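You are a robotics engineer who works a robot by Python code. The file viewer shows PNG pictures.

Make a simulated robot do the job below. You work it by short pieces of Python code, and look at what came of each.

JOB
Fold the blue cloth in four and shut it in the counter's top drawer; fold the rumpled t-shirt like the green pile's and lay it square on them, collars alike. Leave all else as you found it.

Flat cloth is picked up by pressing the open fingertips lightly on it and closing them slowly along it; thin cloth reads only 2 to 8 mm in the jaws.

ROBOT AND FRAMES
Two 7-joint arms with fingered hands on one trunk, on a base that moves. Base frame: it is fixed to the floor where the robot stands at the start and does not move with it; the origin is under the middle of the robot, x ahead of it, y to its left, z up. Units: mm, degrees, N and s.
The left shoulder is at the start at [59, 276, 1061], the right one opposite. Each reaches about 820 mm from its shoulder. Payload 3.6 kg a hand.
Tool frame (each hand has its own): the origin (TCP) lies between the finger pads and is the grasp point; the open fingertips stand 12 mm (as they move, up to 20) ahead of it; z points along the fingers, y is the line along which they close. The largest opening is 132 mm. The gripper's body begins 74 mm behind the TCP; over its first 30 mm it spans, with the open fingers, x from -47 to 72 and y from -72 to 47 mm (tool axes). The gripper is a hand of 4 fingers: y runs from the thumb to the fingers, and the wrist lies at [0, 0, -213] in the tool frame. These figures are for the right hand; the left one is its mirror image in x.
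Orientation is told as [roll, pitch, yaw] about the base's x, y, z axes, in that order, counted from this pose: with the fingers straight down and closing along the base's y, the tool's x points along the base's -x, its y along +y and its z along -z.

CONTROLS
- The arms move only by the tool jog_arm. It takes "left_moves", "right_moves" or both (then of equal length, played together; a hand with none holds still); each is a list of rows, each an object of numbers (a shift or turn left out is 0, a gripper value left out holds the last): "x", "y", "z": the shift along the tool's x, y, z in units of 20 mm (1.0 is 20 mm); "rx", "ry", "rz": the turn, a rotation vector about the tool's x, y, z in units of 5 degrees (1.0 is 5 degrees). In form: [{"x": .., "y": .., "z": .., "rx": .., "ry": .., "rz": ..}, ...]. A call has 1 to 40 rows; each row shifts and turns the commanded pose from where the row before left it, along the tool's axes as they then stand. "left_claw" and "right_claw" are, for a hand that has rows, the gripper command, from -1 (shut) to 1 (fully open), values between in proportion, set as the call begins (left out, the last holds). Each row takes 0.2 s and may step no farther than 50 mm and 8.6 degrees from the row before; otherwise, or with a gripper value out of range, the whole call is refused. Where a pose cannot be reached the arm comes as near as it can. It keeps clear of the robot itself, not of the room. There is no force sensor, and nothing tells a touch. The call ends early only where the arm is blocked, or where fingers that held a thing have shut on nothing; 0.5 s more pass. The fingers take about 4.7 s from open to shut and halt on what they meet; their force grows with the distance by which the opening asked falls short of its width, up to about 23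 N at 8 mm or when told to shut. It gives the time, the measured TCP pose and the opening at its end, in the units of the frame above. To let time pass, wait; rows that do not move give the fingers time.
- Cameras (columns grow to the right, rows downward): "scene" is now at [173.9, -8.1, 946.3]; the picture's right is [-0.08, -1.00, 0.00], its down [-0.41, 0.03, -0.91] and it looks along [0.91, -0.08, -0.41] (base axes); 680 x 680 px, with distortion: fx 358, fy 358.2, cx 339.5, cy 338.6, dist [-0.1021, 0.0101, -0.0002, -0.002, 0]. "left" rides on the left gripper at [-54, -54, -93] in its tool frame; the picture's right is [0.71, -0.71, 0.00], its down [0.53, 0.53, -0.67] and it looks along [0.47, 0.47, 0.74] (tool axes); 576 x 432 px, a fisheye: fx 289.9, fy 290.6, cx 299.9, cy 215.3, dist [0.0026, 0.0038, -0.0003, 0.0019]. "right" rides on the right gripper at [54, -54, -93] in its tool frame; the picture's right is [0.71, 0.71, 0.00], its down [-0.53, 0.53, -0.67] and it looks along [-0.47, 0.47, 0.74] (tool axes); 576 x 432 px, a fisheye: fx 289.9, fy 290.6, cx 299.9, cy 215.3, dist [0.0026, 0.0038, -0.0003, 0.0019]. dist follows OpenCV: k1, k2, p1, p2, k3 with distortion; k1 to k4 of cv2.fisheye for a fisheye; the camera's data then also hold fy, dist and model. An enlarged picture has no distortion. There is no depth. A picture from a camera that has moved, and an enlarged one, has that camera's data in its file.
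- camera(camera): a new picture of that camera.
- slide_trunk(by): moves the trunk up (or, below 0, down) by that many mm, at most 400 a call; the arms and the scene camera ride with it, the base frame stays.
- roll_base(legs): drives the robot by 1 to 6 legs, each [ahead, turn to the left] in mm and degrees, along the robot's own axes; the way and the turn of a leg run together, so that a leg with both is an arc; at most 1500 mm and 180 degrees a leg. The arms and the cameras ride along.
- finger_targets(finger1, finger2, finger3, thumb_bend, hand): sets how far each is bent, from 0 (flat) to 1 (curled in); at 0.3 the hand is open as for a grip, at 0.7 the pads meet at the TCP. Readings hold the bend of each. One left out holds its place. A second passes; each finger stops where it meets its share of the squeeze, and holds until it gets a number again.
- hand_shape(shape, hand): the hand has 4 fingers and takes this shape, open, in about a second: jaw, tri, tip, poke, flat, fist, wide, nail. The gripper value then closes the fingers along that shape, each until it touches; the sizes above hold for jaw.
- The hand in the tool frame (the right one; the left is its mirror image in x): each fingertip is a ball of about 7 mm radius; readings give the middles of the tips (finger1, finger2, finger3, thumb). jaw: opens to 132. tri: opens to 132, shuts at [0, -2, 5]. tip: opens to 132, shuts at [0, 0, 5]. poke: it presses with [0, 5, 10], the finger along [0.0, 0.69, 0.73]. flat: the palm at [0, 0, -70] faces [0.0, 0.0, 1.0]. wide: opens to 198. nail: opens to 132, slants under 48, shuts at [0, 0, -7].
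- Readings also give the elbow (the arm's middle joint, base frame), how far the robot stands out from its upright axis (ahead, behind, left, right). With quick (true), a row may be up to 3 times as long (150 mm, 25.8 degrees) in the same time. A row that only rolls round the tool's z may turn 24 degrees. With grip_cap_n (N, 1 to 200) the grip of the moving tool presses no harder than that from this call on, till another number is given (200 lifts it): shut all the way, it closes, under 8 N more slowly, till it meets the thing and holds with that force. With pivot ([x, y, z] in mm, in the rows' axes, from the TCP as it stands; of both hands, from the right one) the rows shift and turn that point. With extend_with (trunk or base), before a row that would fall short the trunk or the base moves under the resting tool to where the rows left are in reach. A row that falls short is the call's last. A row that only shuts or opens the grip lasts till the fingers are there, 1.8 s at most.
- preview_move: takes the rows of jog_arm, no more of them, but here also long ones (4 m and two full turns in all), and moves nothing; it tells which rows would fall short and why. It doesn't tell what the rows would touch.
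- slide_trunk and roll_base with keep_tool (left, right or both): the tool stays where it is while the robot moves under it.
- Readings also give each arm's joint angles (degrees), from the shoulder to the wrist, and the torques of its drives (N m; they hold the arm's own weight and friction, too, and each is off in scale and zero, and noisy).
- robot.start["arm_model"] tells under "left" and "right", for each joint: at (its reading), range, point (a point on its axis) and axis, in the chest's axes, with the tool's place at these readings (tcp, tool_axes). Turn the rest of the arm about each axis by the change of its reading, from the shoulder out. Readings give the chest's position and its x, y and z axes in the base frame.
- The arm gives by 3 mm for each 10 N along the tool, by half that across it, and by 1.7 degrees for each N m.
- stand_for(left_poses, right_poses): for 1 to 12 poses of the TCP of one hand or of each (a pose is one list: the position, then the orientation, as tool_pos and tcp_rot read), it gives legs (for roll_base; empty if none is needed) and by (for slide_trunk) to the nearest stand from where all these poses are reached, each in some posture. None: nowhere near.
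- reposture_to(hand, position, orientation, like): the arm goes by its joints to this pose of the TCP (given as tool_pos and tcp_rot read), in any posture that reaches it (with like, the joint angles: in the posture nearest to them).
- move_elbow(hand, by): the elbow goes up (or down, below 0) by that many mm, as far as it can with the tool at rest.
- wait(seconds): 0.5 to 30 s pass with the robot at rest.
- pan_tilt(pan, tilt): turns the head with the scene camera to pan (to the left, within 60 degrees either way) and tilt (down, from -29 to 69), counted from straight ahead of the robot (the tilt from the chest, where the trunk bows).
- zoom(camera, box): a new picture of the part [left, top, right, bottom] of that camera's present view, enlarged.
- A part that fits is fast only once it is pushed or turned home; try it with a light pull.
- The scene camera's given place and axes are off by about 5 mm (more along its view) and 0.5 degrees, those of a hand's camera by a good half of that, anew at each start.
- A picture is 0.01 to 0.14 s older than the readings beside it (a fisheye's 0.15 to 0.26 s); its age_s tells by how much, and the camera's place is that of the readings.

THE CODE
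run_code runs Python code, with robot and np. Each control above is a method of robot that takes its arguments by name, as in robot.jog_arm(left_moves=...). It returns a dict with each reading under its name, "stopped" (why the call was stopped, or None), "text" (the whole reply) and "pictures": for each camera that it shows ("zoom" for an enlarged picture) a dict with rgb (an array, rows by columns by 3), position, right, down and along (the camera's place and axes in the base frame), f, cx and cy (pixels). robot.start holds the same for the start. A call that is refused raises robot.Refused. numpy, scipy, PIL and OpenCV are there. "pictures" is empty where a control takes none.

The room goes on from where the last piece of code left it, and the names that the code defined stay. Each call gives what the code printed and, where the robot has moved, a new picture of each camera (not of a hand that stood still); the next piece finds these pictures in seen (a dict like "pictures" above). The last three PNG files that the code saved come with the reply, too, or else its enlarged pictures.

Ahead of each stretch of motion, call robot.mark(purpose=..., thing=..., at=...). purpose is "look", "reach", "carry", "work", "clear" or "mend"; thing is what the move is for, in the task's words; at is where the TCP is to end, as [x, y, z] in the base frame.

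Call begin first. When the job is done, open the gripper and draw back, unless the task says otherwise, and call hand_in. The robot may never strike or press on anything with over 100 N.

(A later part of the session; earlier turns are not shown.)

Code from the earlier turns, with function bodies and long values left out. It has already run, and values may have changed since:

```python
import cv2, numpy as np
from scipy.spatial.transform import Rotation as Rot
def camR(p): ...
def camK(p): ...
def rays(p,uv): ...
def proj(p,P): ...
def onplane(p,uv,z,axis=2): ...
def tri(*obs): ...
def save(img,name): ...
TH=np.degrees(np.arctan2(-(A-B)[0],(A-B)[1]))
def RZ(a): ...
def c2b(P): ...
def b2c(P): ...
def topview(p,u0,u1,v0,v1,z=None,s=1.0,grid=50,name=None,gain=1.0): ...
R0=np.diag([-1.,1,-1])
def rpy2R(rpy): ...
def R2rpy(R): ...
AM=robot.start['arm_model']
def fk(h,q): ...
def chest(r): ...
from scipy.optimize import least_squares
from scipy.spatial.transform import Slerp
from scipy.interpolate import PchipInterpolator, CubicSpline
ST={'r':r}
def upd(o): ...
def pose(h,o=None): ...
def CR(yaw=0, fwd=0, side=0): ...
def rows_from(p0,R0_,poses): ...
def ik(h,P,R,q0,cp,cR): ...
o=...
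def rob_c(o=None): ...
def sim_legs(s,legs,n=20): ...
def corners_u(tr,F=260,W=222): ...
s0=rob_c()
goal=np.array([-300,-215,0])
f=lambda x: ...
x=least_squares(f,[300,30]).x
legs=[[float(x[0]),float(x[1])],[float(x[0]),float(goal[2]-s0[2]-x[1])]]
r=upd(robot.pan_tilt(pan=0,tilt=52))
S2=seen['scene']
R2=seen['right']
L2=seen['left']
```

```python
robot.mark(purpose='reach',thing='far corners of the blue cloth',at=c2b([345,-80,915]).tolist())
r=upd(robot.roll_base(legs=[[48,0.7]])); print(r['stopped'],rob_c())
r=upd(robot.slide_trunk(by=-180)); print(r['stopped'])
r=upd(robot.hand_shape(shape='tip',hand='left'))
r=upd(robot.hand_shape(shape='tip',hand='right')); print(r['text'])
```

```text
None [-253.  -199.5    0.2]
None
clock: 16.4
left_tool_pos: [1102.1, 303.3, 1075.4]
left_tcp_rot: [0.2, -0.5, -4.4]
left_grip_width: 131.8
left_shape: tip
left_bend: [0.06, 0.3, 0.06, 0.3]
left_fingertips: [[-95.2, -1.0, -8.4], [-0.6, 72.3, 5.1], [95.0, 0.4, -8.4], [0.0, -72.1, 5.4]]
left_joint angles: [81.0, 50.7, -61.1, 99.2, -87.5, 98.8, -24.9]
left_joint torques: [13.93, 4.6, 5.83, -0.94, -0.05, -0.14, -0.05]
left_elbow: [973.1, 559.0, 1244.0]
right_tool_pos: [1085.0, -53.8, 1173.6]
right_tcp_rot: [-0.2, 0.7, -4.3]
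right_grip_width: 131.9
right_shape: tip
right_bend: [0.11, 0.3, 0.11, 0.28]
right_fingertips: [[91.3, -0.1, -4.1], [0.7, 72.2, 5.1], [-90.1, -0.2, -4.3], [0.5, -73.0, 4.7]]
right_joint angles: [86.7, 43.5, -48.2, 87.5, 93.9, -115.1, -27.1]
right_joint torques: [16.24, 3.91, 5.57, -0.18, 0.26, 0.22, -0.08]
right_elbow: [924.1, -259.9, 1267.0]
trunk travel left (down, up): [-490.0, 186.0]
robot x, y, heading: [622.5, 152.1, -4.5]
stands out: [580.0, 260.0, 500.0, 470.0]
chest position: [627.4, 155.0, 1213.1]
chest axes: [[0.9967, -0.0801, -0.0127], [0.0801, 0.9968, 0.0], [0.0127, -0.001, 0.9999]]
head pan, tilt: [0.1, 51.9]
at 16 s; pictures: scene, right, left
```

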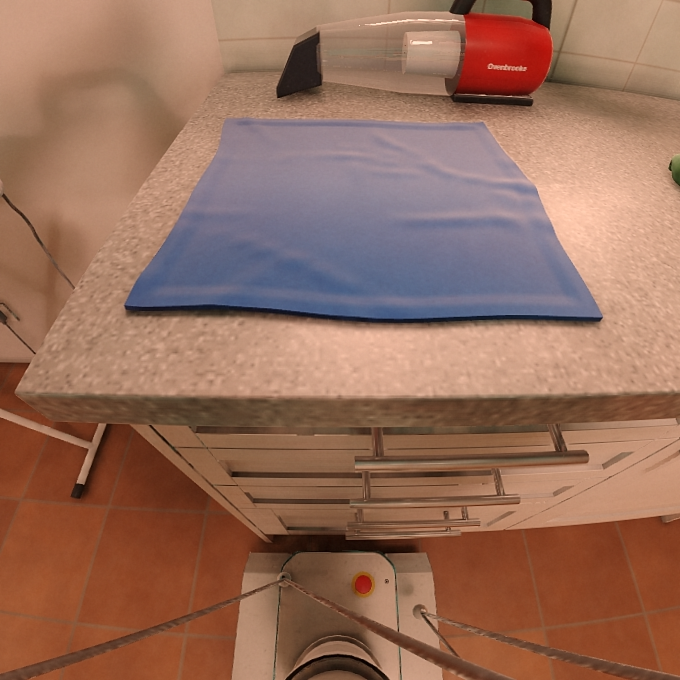

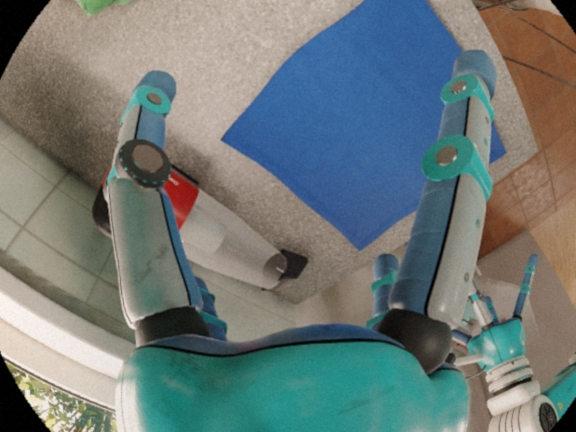

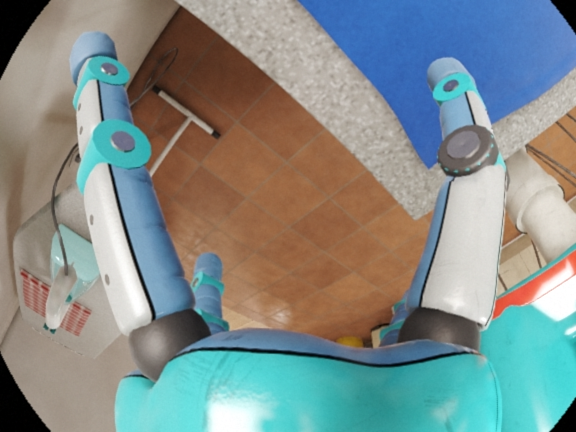

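```python
S3=seen['scene']; R3=seen['right']; L3=seen['left']
print(tri((S3,(225,119)),(R3,(360,249))),b2c(tri((S3,(225,119)),(R3,(360,249)),(S2,(251,219)))[0]))
print(b2c(tri((S3,(483,122)),(R3,(222,137)),(S2,(441,221)))[0]))
print('near',b2c(onplane(S3,[(125,306),(602,317)],915)), 'edge',b2c(onplane(S3,[(15,392),(340,396),(679,391)],910)))
def claw(w): return float(np.clip(w/132*2-1,-1,1))
def cpose(h):
    p,R=pose(h); return b2c(p),R
def spline(p0,Ra,wps,n,ease=True,ts=None):
    P=np.array([p0]+[c2b(w[0]) for w in wps]); Rs=[Ra]
    for w in wps: Rs.append(Rs[-1] if w[1] is None else w[1])
    RR=Rot.from_matrix(np.array(Rs))
    if ts is None:
        d=np.linalg.norm(np.diff(P,axis=0),axis=1)+2*np.degrees((RR[:-1].inv()*RR[1:]).magnitude())+1e-3
        s=np.r_[0,np.cumsum(d)]/d.sum()
    else: s=np.r_[0,ts]/ts[-1]
    t=np.arange(1,n+1)/n
    if ease:
        a=0.2; v=1/(1-a)
        t=np.where(t<a,v*t*t/(2*a),np.where(t>1-a,1-v*(1-t)**2/(2*a),v*(t-a/2)))
    t=np.clip(t,0,s[-1])
    return list(zip(PchipInterpolator(s,P)(t),Slerp(s,RR)(t).as_matrix()))
def maxstep(rows):
    a=np.array([[w[k] for k in('x','y','z','rx','ry','rz')] for w in rows])
    return np.linalg.norm(a[:,:3],axis=1).max()*20,np.linalg.norm(a[:,3:],axis=1).max()*5
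def plan(L=None,R=None,n=None,step=35,rstep=7.5,ease=True,ts=None,start=None):
    W={h:w for h,w in(('left',L),('right',R)) if w is not None}
    m=n or 2
    while True:
        out={}
        for h,w in W.items():
            p,Q=(start or {}).get(h) or pose(h); out[h+'_moves']=rows_from(p,Q,spline(p,Q,w,m,ease,ts))
        ms=np.max([maxstep(v) for v in out.values()],axis=0)
        if (ms[0]<=(49 if n else step) and ms[1]<=(8.5 if n else rstep)) or m>=80: return out
        m+=1
def show(o=None):
    o=o or ST['r']
    for h in('left','right'):
        p,R=pose(h,o); print(h,'c',b2c(p),'rpy',R2rpy(RZ(-TH)@R),o[h+'_shape'],'w',o[h+'_grip_width'],'q',o[h+'_joint angles'],'\n    tips',o[h+'_fingertips'],'bend',o[h+'_bend'],'tq',o[h+'_joint torques'])
    print('stopped',o['stopped'],'clock',o['clock'],'chest',b2c(o['chest position']),'robot',rob_c(o))
def prev(pl):
    o=robot.preview_move(**{k:v[:40] for k,v in pl.items()}); t=o['text'].split('\n'); return [x for x in t if 'fingertips' not in x]
def go(L=None,R=None,lw=None,rw=None,force=False,quiet=False,extra={},**kw):
    pl=plan(L,R,**kw); n=len(next(iter(pl.values())))
    pv=prev(pl)
    if not force and any('short' in x for x in pv): print('NOT MOVED',pv); raise RuntimeError('out of reach')
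    for i in range(0,n,40):
        a={k:v[i:i+40] for k,v in pl.items()}
        if lw is not None: a['left_claw']=claw(lw)
        if rw is not None: a['right_claw']=claw(rw)
        o=upd(robot.jog_arm(**a,**extra))
        if o['stopped']: print('STOPPED',o['stopped']); break
    if not quiet: print(n,'rows'); show(o)
    return o
print(prev(plan(L=[([345,-80,915],CR(90))],R=[([340,-345,915],CR(-90))])))
o=go(L=[([310,-60,1020],CR(70)),([342,-80,960],CR(90))],R=[([320,-350,1040],CR(-70)),([338,-345,960],CR(-90))],lw=52,rw=52,n=16)
```

```text
(array([1253.2,  243.5,  915.1]), [2.3, 2.3]) [369.7 -56.  916.8]
[ 364.4 -371.9  917.9]
near [[  56.4  -56.   915. ]
 [  48.2 -367.4  915. ]] edge [[  -6.3   -6.9  910. ]
 [  -5.1 -196.   910. ]
 [  -5.4 -398.8  910. ]]
['every row is in reach']
16 rows
left c [340.9 -79.6 961.8] rpy [ 0.1 -0.1 89.8] tip w 52.6 q [82.2, 20.6, -69.1, 45.7, -97.3, 87.4, 39.9] 
    tips [[-92.5, -0.1, -6.4], [0.1, 32.1, 4.4], [92.9, -1.5, -6.1], [0.2, -32.5, 5.0]] bend [0.09, 0.55, 0.08, 0.54] tq [16.96, 4.28, 4.01, -0.41, -0.01, -0.13, -0.18]
right c [ 337.4 -344.9  961.3] rpy [  0.2   0.2 -89.8] tip w 52.0 q [80.0, 27.1, -68.9, 53.4, 83.0, -87.2, 40.8] 
    tips [[96.1, -0.5, -9.7], [-0.1, 32.0, 5.1], [-96.5, -0.1, -9.8], [-0.2, -33.4, 5.2]] bend [0.06, 0.54, 0.06, 0.54] tq [18.17, 4.63, 5.11, 0.51, 0.3, 0.17, -0.16]
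stopped None clock 20.8 chest [-248.2 -196.2 1213.2] robot [-253.  -199.5    0.2]
at 21 s; pictures: scene, right, left
```

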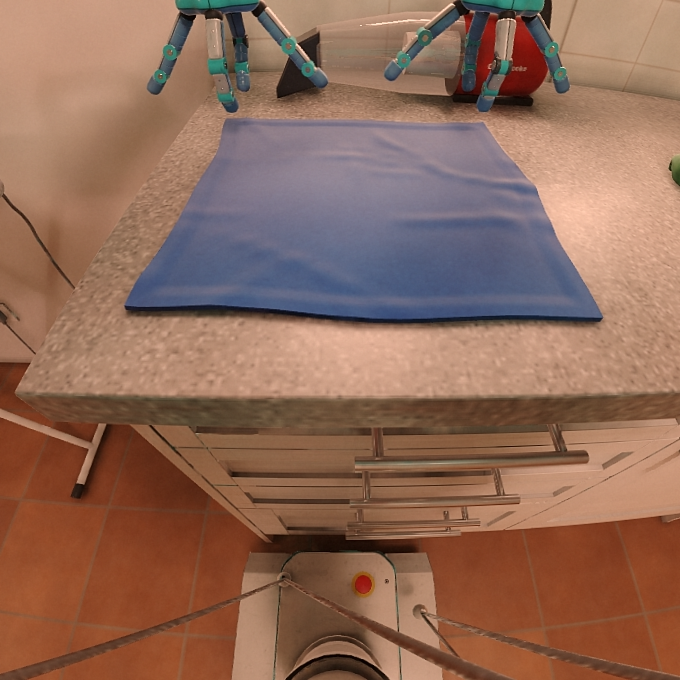

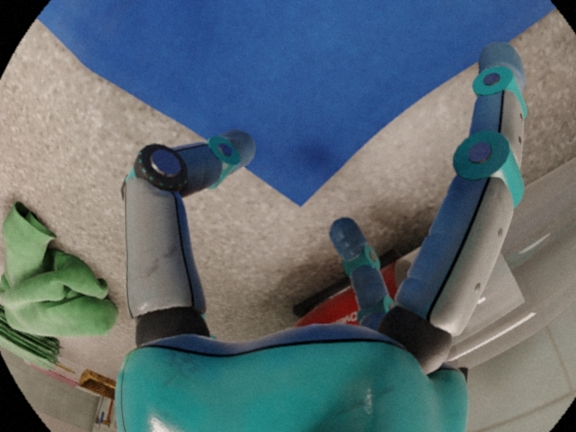

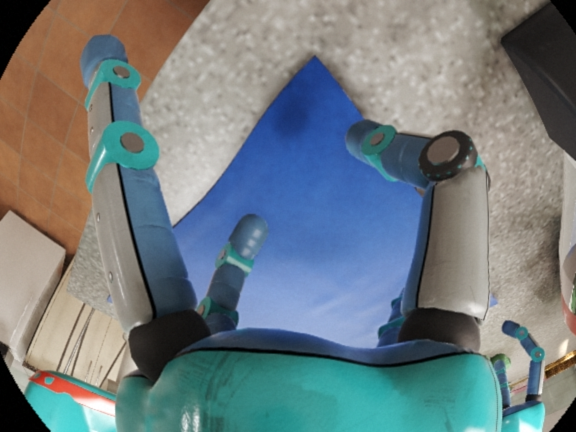

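```python
S4=seen['scene']; R4=seen['right']; L4=seen['left']
print('FL',[ (b2c(x[0]),x[1]) for x in [tri((L4,(315,55)),(S4,(225,119))),tri((L4,(315,55)),(S2,(251,219))),tri((L4,(315,55)),(R3,(360,249)))]])
print('FR',[ (b2c(x[0]),x[1]) for x in [tri((R4,(301,206)),(S4,(483,122))),tri((R4,(301,206)),(S2,(441,221))),tri((R4,(301,206)),(R3,(222,137)))]])
for z in (910,915,920): print(z,b2c(onplane(L4,[(315,55),(362,115),(250,130)],z)).round().tolist(),b2c(onplane(R4,[(301,206),(370,140),(250,172)],z)).round().tolist())
def tipsB(h,o=None):
    o=o or ST['r']; p,R=pose(h,o); return np.array(o[h+'_fingertips'])@R.T+p
Z4=robot.zoom(camera='scene',box=[130,0,350,220])['pictures']['zoom']
im=Z4['rgb'].copy()
for q in proj(Z4,tipsB('left')): cv2.circle(im,(int(q[0]),int(q[1])),3,(255,255,0),-1)
Z4b=robot.zoom(camera='scene',box=[370,0,590,220])['pictures']['zoom']
im2=Z4b['rgb'].copy()
for q in proj(Z4b,tipsB('right')): cv2.circle(im2,(int(q[0]),int(q[1])),3,(255,255,0),-1)
save(np.hstack([im,im2]),'a.png')
a=topview(L4,280,420,-150,-10,z=915,s=4,grid=20); b=topview(R4,280,420,-420,-280,z=915,s=4,grid=20); save(np.hstack([a,b]),'b.png')
```

```text
FL [(array([381.5, -50.5, 912. ]), [0.9, 0.9]), (array([381.8, -50.6, 913.8]), [1.2, 1.2]), (array([377.1, -49.4, 902.8]), [3.7, 3.7])]
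FR [(array([ 365.9, -371.6,  917.1]), [0.4, 0.4]), (array([ 363.9, -370.2,  920.7]), [0.2, 0.2]), (array([ 365.8, -373.3,  914.4]), [1.5, 1.5])]
910 [[381.0, -50.0, 910.0], [377.0, -90.0, 910.0], [328.0, -54.0, 910.0]] [[370.0, -376.0, 910.0], [363.0, -314.0, 910.0], [330.0, -379.0, 910.0]]
915 [[381.0, -49.0, 915.0], [378.0, -88.0, 915.0], [330.0, -53.0, 915.0]] [[367.0, -373.0, 915.0], [360.0, -313.0, 915.0], [328.0, -376.0, 915.0]]
920 [[382.0, -48.0, 920.0], [378.0, -86.0, 920.0], [332.0, -52.0, 920.0]] [[364.0, -370.0, 920.0], [357.0, -313.0, 920.0], [326.0, -373.0, 920.0]]
at 21 s; pictures: a.png, b.png
```

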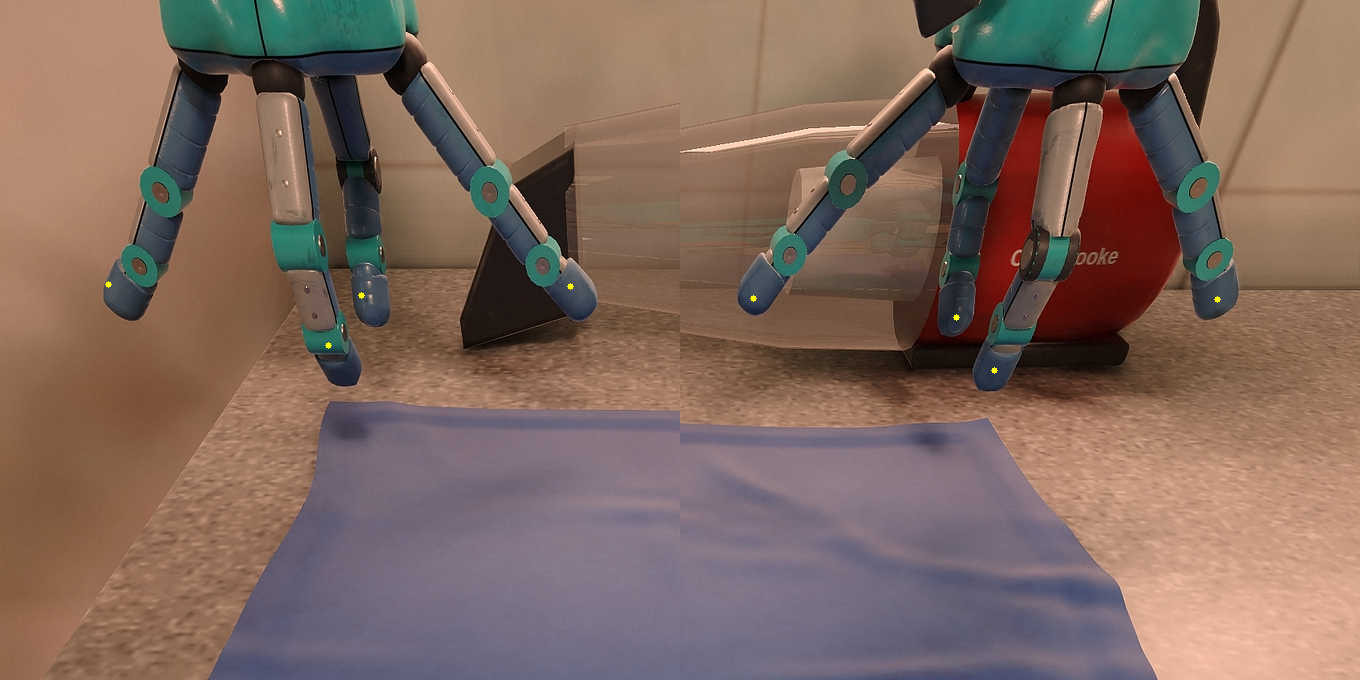

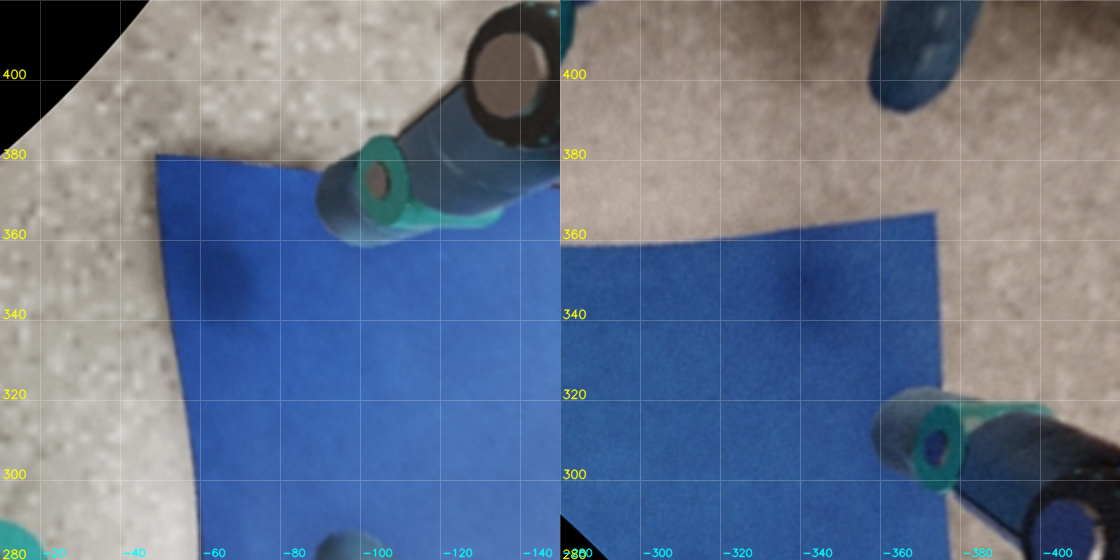

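```python
o=go(L=[([339,-76,938],CR(90)),([339,-76,926],None)],R=[([325,-350,938],CR(-90)),([325,-350,925],None)],n=6)
```

```text
6 rows
left c [338.8 -77.  927.6] rpy [ 0.2 -0.1 90.3] tip w 52.7 q [79.4, 19.4, -70.3, 44.3, -98.4, 84.2, 39.4] 
    tips [[-92.5, -0.1, -6.4], [0.1, 32.1, 4.4], [92.9, -1.5, -6.1], [0.2, -32.5, 5.0]] bend [0.09, 0.55, 0.08, 0.54] tq [15.2, 3.43, 2.8, -0.76, 0.03, -0.19, -0.15]
right c [ 323.3 -349.7  925.8] rpy [ -0.3  -0.1 -90.2] tip w 52.0 q [76.0, 27.9, -69.7, 57.2, 81.0, -84.9, 43.2] 
    tips [[96.1, -0.5, -9.7], [-0.1, 32.0, 5.1], [-96.5, -0.1, -9.8], [-0.2, -33.4, 5.2]] bend [0.06, 0.54, 0.06, 0.54] tq [18.32, 3.84, 5.0, 0.09, 0.29, 0.27, -0.13]
stopped None clock 22.3 chest [-248.7 -196.3 1213.3] robot [-253.  -199.5    0.2]
at 22 s; pictures: scene, right, left
```

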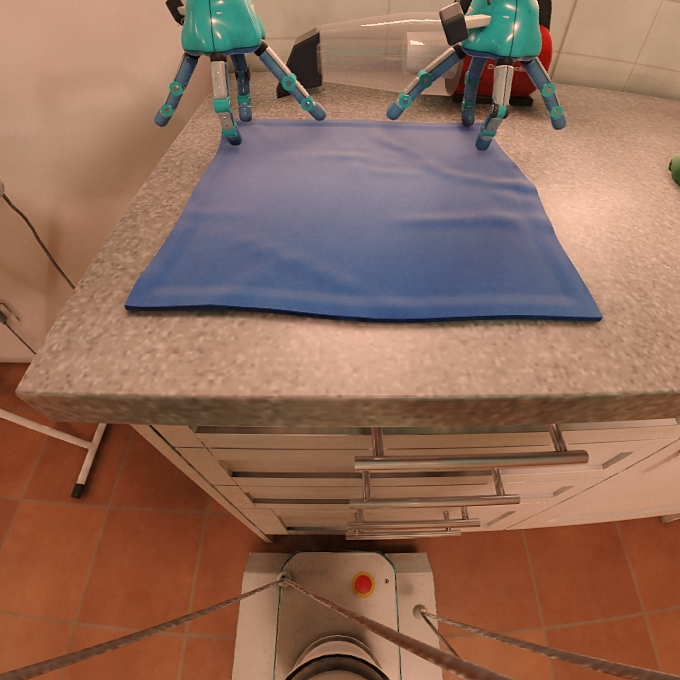

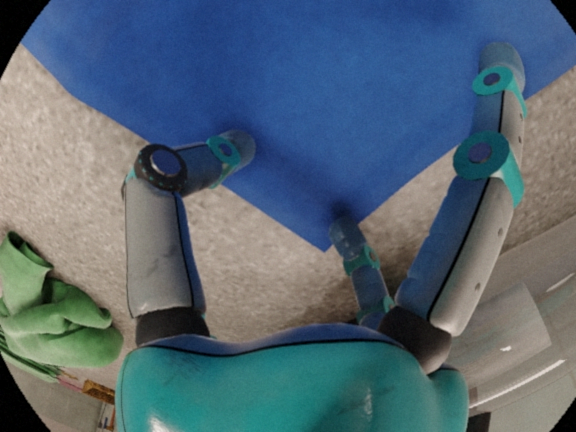

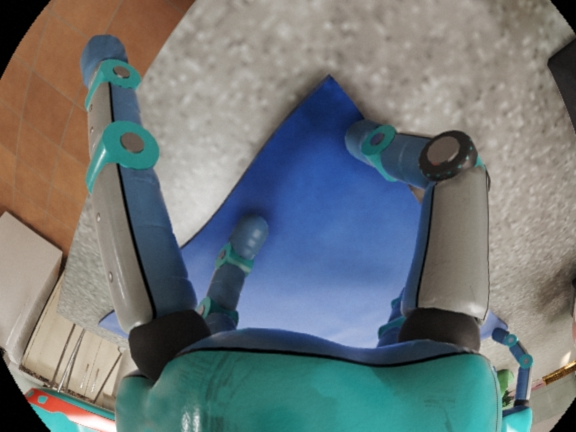

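```python
S5=seen['scene']; R5=seen['right']; L5=seen['left']
x=tri((L4,(315,55)),(L5,(329,74))); print(b2c(x[0]),x[1])
x=tri((R4,(301,206)),(R5,(325,251))); print(b2c(x[0]),x[1])
a=robot.zoom(camera='scene',box=[180,60,294,174])['pictures']['zoom']
b=robot.zoom(camera='scene',box=[420,60,534,174])['pictures']['zoom']
save(np.hstack([a['rgb'],b['rgb']]),'a.png')
```

```text
[381.3 -49.2 914.8] [0.2, 0.2]
[ 374.9 -380.1  902.4] [0.5, 0.5]
at 22 s; pictures: a.png
```

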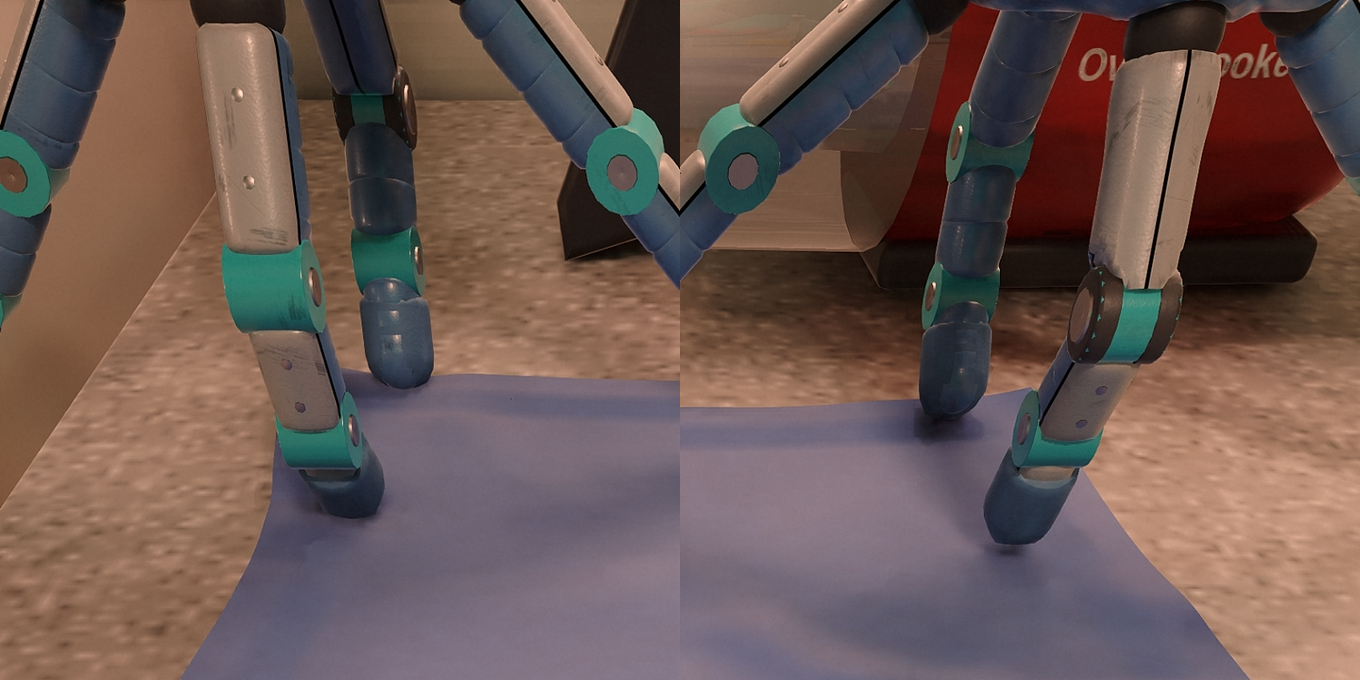

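```python
def rel(L=None,R=None,n=1,lw=None,rw=None,extra={},quiet=False):
    a={}
    for h,d in(('left',L),('right',R)):
        if d is None: continue
        p,Q=pose(h); t=Q.T@RZ(TH)@np.array(d,float)/20/n
        a[h+'_moves']=[dict(x=float(t[0]),y=float(t[1]),z=float(t[2]))]*n
    if lw is not None: a['left_claw']=claw(lw)
    if rw is not None: a['right_claw']=claw(rw)
    o=upd(robot.jog_arm(**a,**extra))
    if not quiet: show(o)
    return o
robot.mark(purpose='reach',thing='far corners of the blue cloth',at=c2b([339,-76,926]).tolist())
o=rel(L=[0,0,-1.5],R=[0,0,-4.5])
o=rel(L=[0,0,0],R=[0,0,0],n=10,lw=0,rw=0)
```

```text
left c [338.8 -76.9 927.4] rpy [ 0.2 -0.1 90.3] tip w 52.6 q [79.4, 19.3, -70.3, 44.1, -98.4, 84.2, 39.3] 
    tips [[-92.5, -0.1, -6.4], [0.1, 32.1, 4.4], [92.9, -1.5, -6.1], [0.2, -32.5, 5.0]] bend [0.09, 0.55, 0.08, 0.54] tq [14.37, 3.1, 2.86, -0.77, -0.01, -0.15, -0.12]
right c [ 323.8 -349.5  922.6] rpy [ -0.2  -0.1 -90.2] tip w 52.4 q [75.7, 27.8, -69.7, 56.9, 80.8, -84.5, 43.0] 
    tips [[96.1, -0.5, -9.7], [-0.1, 32.0, 5.1], [-96.5, -0.1, -9.8], [0.2, -31.8, 5.3]] bend [0.06, 0.54, 0.06, 0.54] tq [15.96, 4.57, 4.82, 0.59, 0.21, 0.1, -0.21]
stopped None clock 23.0 chest [-248.9 -196.1 1213.3] robot [-253.  -199.5    0.2]
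left c [338.  -76.9 927. ] rpy [ 0.   0.1 90.2] tip w 3.1 q [79.3, 19.6, -70.2, 44.8, -98.4, 84.0, 39.6] 
    tips [[-75.8, -0.1, 4.2], [0.5, 11.2, 5.3], [86.5, 0.0, -1.2], [0.3, -4.0, 5.4]] bend [0.27, 0.68, 0.16, 0.7] tq [13.92, 4.67, 2.56, -0.64, -0.21, -0.06, -0.08]
right c [ 324.2 -349.2  923.3] rpy [ -0.2   0.  -90.1] tip w 0.0 q [75.8, 27.7, -69.6, 56.6, 80.9, -84.5, 42.8] 
    tips [[77.8, -0.4, 3.5], [-0.1, 9.1, 5.4], [-75.3, 0.9, 4.3], [0.8, -6.0, 5.1]] bend [0.25, 0.68, 0.28, 0.7] tq [15.88, 4.07, 4.43, 0.21, 0.11, 0.25, -0.11]
stopped None clock 27.7 chest [-249.2 -196.4 1213.7] robot [-253.  -199.5    0.2]
at 28 s; pictures: scene, right, left
```

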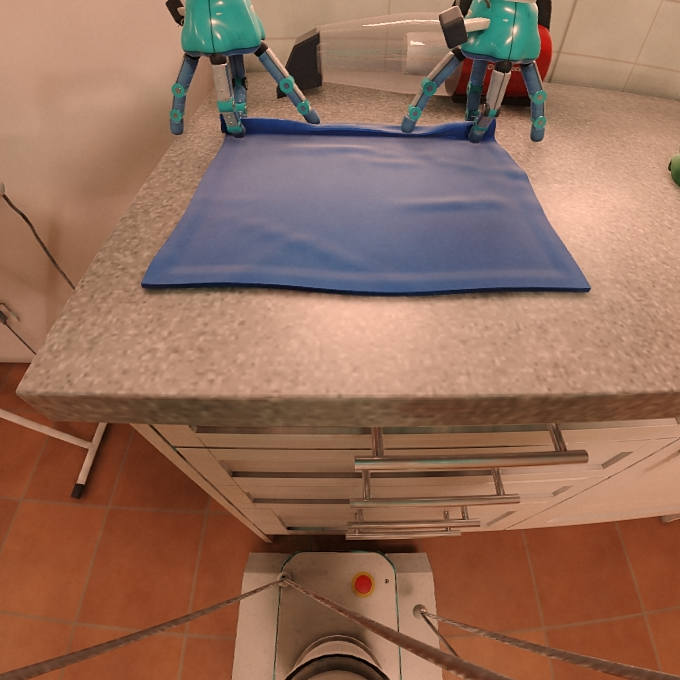

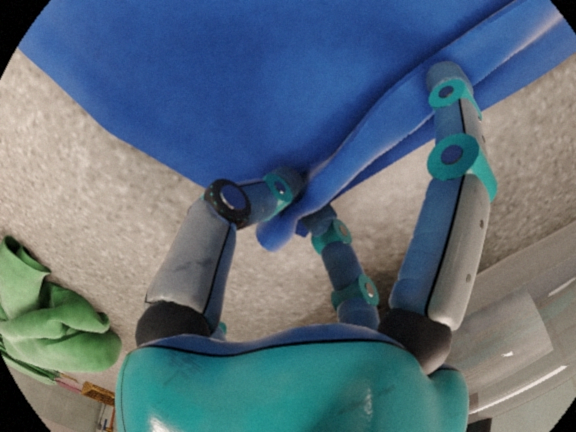

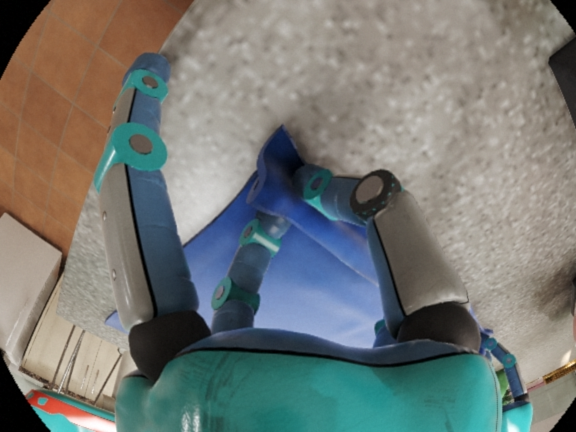

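```python
S6=seen['scene']
print('near',b2c(onplane(S6,[(141,284),(591,288)],914)))
robot.mark(purpose='work',thing='blue cloth, first fold',at=c2b([146,-78,940]).tolist())
o=go(L=[([325,-77,965],CR(90,4)),([260,-77,1000],CR(90,16)),([190,-77,985],CR(90,27)),([165,-77,965],CR(90,30))],
     R=[([312,-349,961],CR(-90,4)),([250,-349,996],CR(-90,16)),([186,-349,981],CR(-90,27)),([163,-349,961],CR(-90,30))],n=14)
```

```text
near [[  78.   -58.5  914. ]
 [  76.3 -373.5  914. ]]
14 rows
left c [165.8 -76.5 962.7] rpy [-29.8   0.1  90.2] tip w 2.9 q [72.2, 42.8, -77.8, 126.6, -133.2, 90.3, 99.0] 
    tips [[-75.8, -0.1, 4.2], [0.4, 9.9, 3.9], [85.6, 0.1, -0.5], [0.3, -4.0, 5.4]] bend [0.27, 0.69, 0.17, 0.7] tq [11.15, 3.54, 5.17, -0.02, -0.36, 0.1, -0.23]
right c [ 162.6 -349.4  958.8] rpy [ 29.8  -0.4 -90. ] tip w 0.0 q [69.2, 48.9, -77.0, 130.3, 45.5, -89.1, 96.6] 
    tips [[75.7, 0.5, 3.4], [-0.1, 9.1, 5.4], [-75.3, 0.9, 4.3], [0.1, -5.0, 6.3]] bend [0.27, 0.68, 0.28, 0.7] tq [13.79, 3.21, 6.02, 0.56, 0.05, 0.16, -0.15]
stopped None clock 31.0 chest [-248.7 -196.2 1213.1] robot [-253.  -199.5    0.2]
at 31 s; pictures: scene, right, left
```

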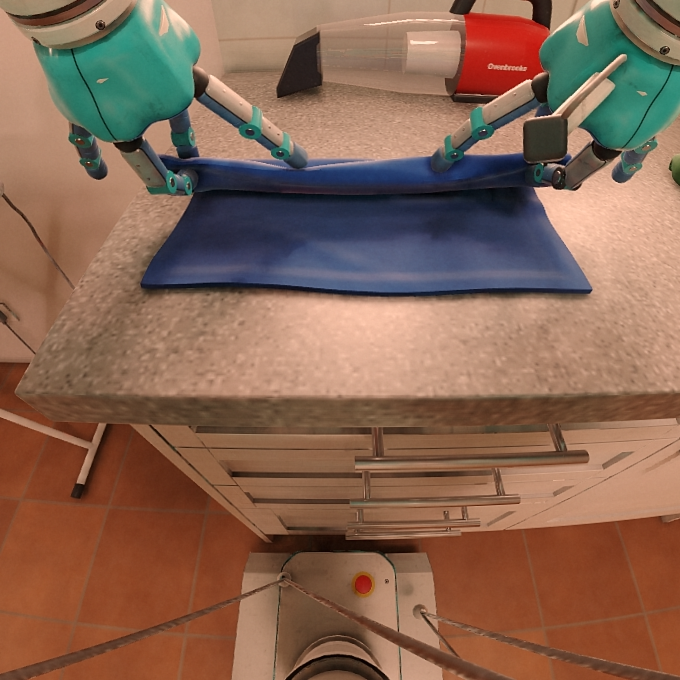

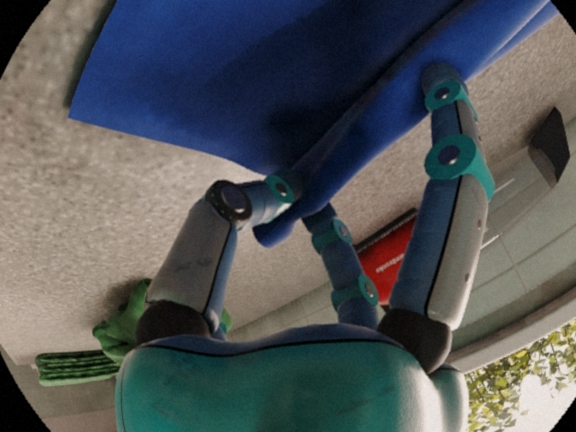

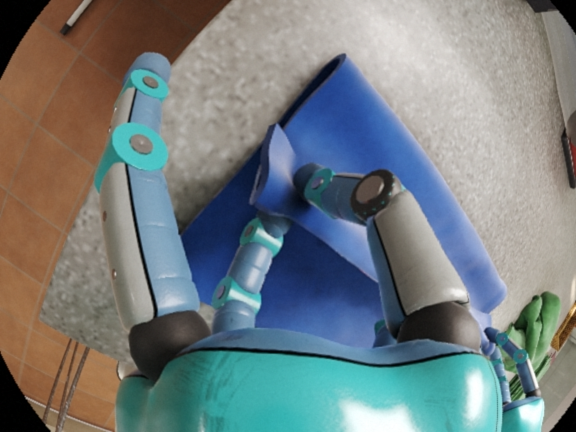

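```python
S7=seen['scene']; R7=seen['right']; L7=seen['left']
print('NR by right cam',[b2c(onplane(R7,[(69,117)],z)) for z in(909,912,915)], b2c(tri((R7,(69,117)),(S7,(592,289)))[0]))
print('fold by left cam',b2c(onplane(L7,[(345,55),(430,155),(506,295)],925)))
a=topview(L7,40,320,-400,-20,z=920,s=2,grid=20); b=topview(R7,40,320,-400,-20,z=912,s=2,grid=20); save(np.hstack([a,b]),'b.png')
z=robot.zoom(camera='left',box=[200,30,400,260])
save(z['pictures']['zoom']['rgb'],'c.png')
```

```text
NR by right cam [array([[  75.3, -384.1,  909. ]]), array([[  75.2, -381.5,  912. ]]), array([[  75., -379.,  915.]])] [  75.3 -375.7  915. ]
fold by left cam [[ 245.2  -61.3  925. ]
 [ 247.6 -152.4  925. ]
 [ 241.2 -426.   925. ]]
at 31 s; pictures: b.png, c.png
```

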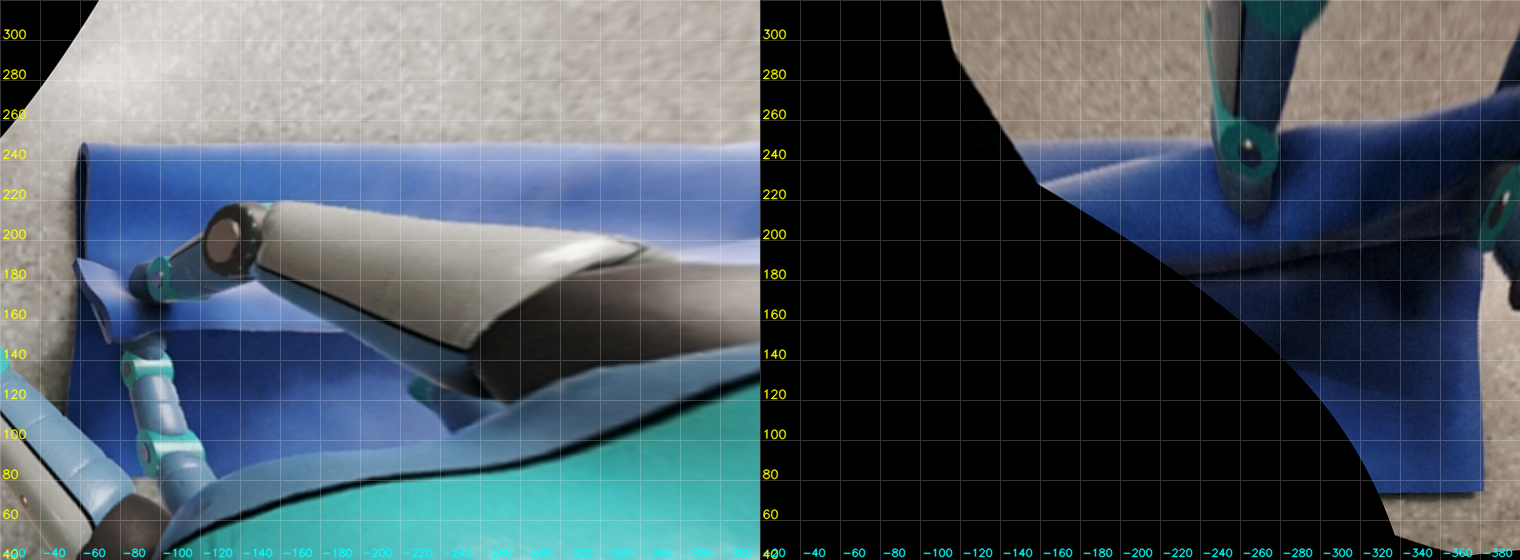

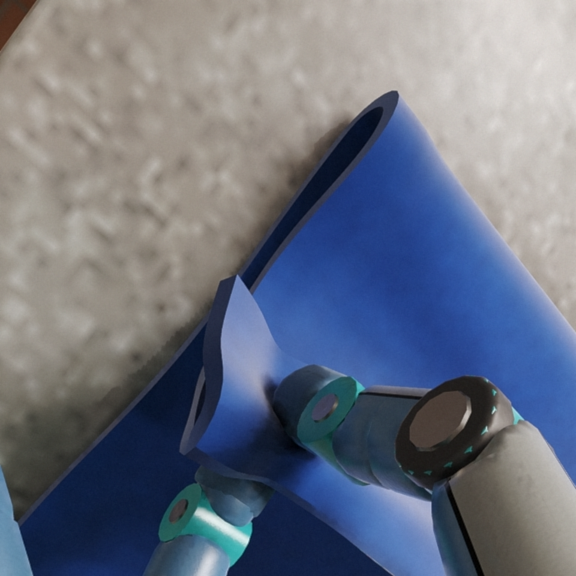

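```python
o=go(L=[([139,-78,945],CR(90,30))],R=[([138,-351,941],CR(-90,30))],n=4,quiet=True)
robot.mark(purpose='clear',thing='blue cloth',at=c2b([125,-78,1020]).tolist())
o=rel(L=[0,0,0],R=[0,0,0],n=6,lw=44,rw=44)
o=go(L=[([132,-78,975],CR(90,27)),([135,-70,1030],CR(90,15))],R=[([131,-351,971],CR(-90,27)),([135,-360,1030],CR(-90,15))],n=7)
```

```text
left c [138.8 -77.8 944.3] rpy [-30.2   0.1  89.7] tip w 45.5 q [69.6, 41.3, -80.3, 130.4, -137.8, 92.8, 102.9] 
    tips [[-95.7, -0.2, -9.3], [-0.4, 29.2, 4.3], [88.0, 0.2, -3.7], [-0.5, -29.5, 5.1]] bend [0.05, 0.57, 0.13, 0.56] tq [11.72, 3.43, 4.9, 0.46, -0.35, -0.02, -0.11]
right c [ 138.5 -350.4  941.1] rpy [ 30.2   0.2 -90. ] tip w 44.8 q [66.0, 48.3, -79.1, 134.0, 40.5, -90.7, 100.1] 
    tips [[95.8, 0.4, -9.2], [-0.1, 27.9, 4.4], [-96.7, 0.0, -9.0], [-0.6, -29.1, 5.3]] bend [0.05, 0.57, 0.05, 0.56] tq [13.05, 3.14, 5.62, 1.27, -0.04, 0.21, -0.13]
stopped None clock 34.4 chest [-248.7 -196.3 1213.1] robot [-253.  -199.5    0.2]
7 rows
left c [ 134.8  -70.2 1030.5] rpy [-15.1  -0.2  90. ] tip w 45.5 q [77.3, 45.8, -64.9, 125.6, -105.5, 95.9, 93.0] 
    tips [[-95.7, -0.2, -9.3], [-0.4, 29.2, 4.3], [88.0, 0.2, -3.7], [-0.5, -29.5, 5.1]] bend [0.05, 0.57, 0.13, 0.56] tq [12.72, 3.22, 4.92, -0.43, -0.19, 0.02, -0.05]
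right c [ 134.9 -360.4 1030.5] rpy [ 15.1   0.2 -90. ] tip w 44.6 q [76.2, 54.3, -65.3, 129.5, 75.7, -92.1, 89.8] 
    tips [[95.8, 0.4, -9.2], [-0.1, 27.9, 4.4], [-96.7, 0.0, -9.0], [-0.6, -29.1, 5.3]] bend [0.05, 0.57, 0.05, 0.56] tq [14.08, 2.88, 6.03, -0.55, 0.15, 0.13, -0.07]
stopped None clock 36.3 chest [-248.7 -196.3 1213. ] robot [-253.  -199.5    0.2]
at 36 s; pictures: scene, right, left
```

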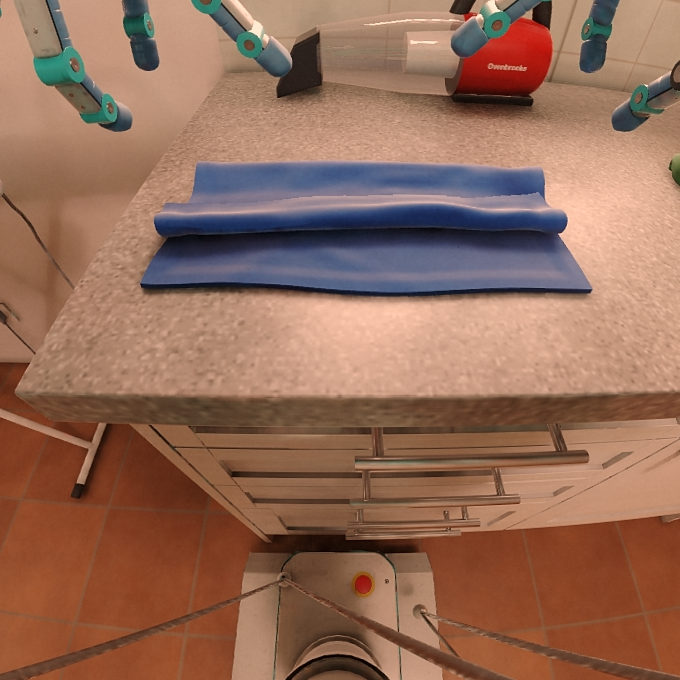

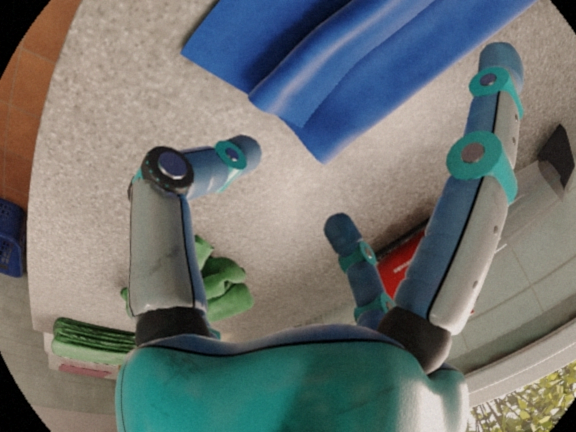

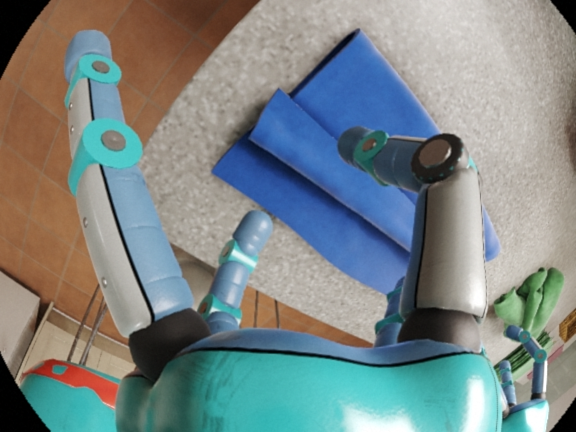

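```python
S8=seen['scene']; R8=seen['right']; L8=seen['left']
a=robot.zoom(camera='left',box=[190,10,400,220])['pictures']['zoom']
b=robot.zoom(camera='right',box=[170,0,380,210])['pictures']['zoom']
c=robot.zoom(camera='scene',box=[120,140,290,310])['pictures']['zoom']
d=robot.zoom(camera='scene',box=[440,140,610,310])['pictures']['zoom']
save(np.hstack([a['rgb'],b['rgb']]),'a.png'); save(np.hstack([c['rgb'],d['rgb']]),'b.png')
save(topview(S8,40,280,-400,-20,z=925,s=3,grid=20),'c.png')
```

```text
at 36 s; pictures: a.png, b.png, c.png
```

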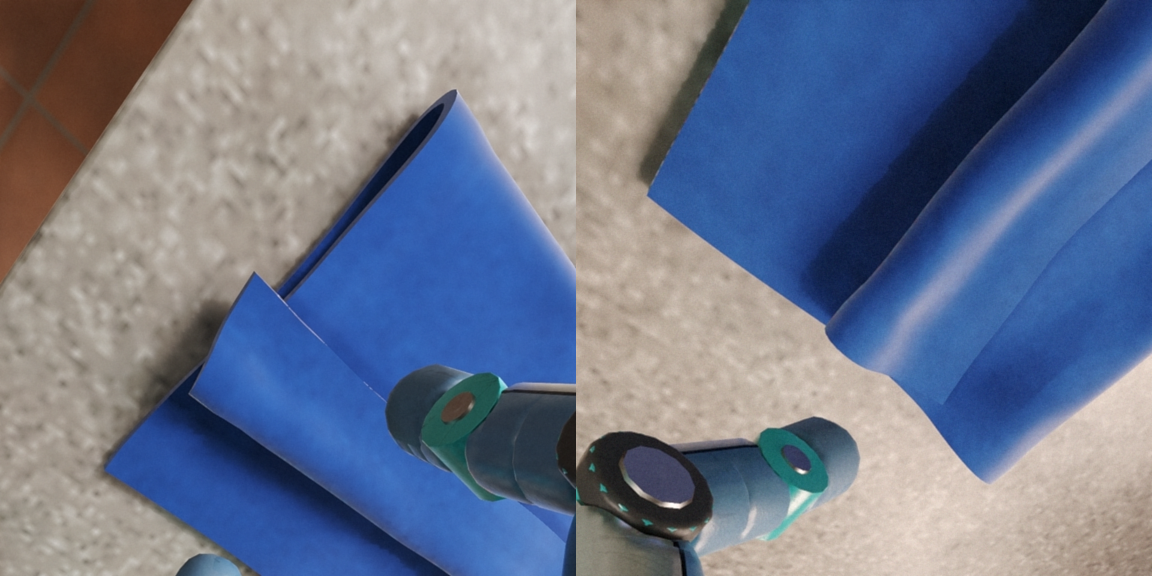

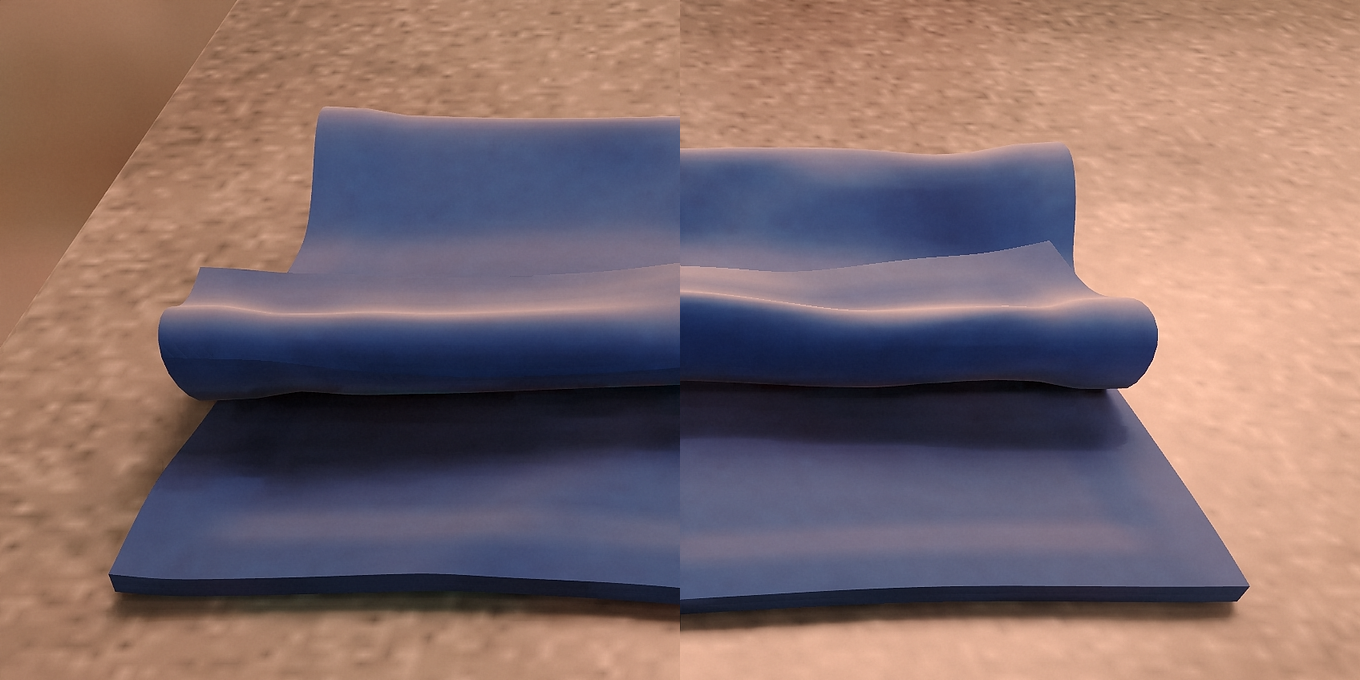

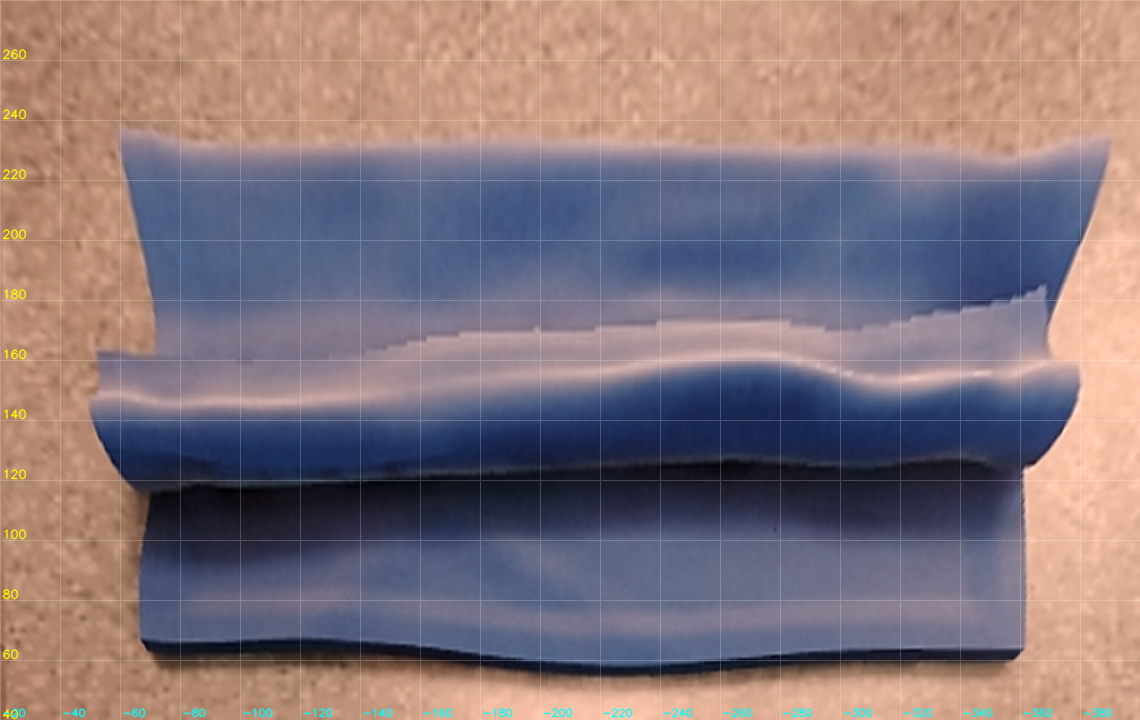

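```python
def bytip(tipc,R,off): return (np.array(tipc,float)-RZ(-TH)@R@np.array(off,float),R)
DZ={'left':2.5,'right':-2.0}
RL=CR(90,-15); RR=CR(-90,-15); oL=[0,-42,5]; oR=[0,42,5]
zl=921.5+7+DZ['left']; zr=921.5+7+DZ['right']
robot.mark(purpose='mend',thing='turned-back hem of the blue cloth',at=c2b(bytip([75,-100,zl],RL,oL)[0]).tolist())
o=go(L=[bytip([195,-100,975],RL,oL),bytip([182,-100,zl],RL,oL)],R=[bytip([205,-332,972],RR,oR),bytip([197,-332,zr],RR,oR)],lw=70,rw=70,n=9)
print(b2c(tipsB('left')),b2c(tipsB('right')))
```

```text
9 rows
left c [ 143.5 -100.3  946.3] rpy [15.1  0.1 90.3] tip w 70.0 q [71.3, 33.1, -67.7, 93.6, -88.5, 95.1, 73.3] 
    tips [[-95.7, -0.2, -9.3], [-0.4, 41.9, 4.8], [89.3, -0.9, -3.0], [-0.2, -41.2, 5.3]] bend [0.05, 0.49, 0.13, 0.48] tq [14.02, 3.15, 5.8, 0.72, 0.14, -0.04, -0.07]
right c [ 157.4 -332.2  941.1] rpy [-15.2   0.  -90. ] tip w 69.5 q [70.7, 38.9, -69.2, 93.9, 92.7, -93.6, 67.8] 
    tips [[95.8, 0.4, -9.2], [0.2, 41.0, 4.8], [-96.7, 0.0, -9.0], [0.4, -42.1, 5.0]] bend [0.05, 0.49, 0.05, 0.49] tq [15.8, 4.1, 5.92, 0.56, 0.39, 0.25, -0.08]
stopped None clock 38.4 chest [-248.6 -196.3 1213. ] robot [-253.  -199.5    0.2]
[[ 145.6   -4.6  955.1]
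 [ 101.7 -100.1  952.6]
 [ 145.5 -189.6  949.1]
 [ 181.8  -99.9  930.4]] [[ 160.3 -236.4  949.9]
 [ 195.7 -332.   925.7]
 [ 159.7 -428.9  949.8]
 [ 115.5 -331.8  947.3]]
at 38 s; pictures: scene, right, left
```

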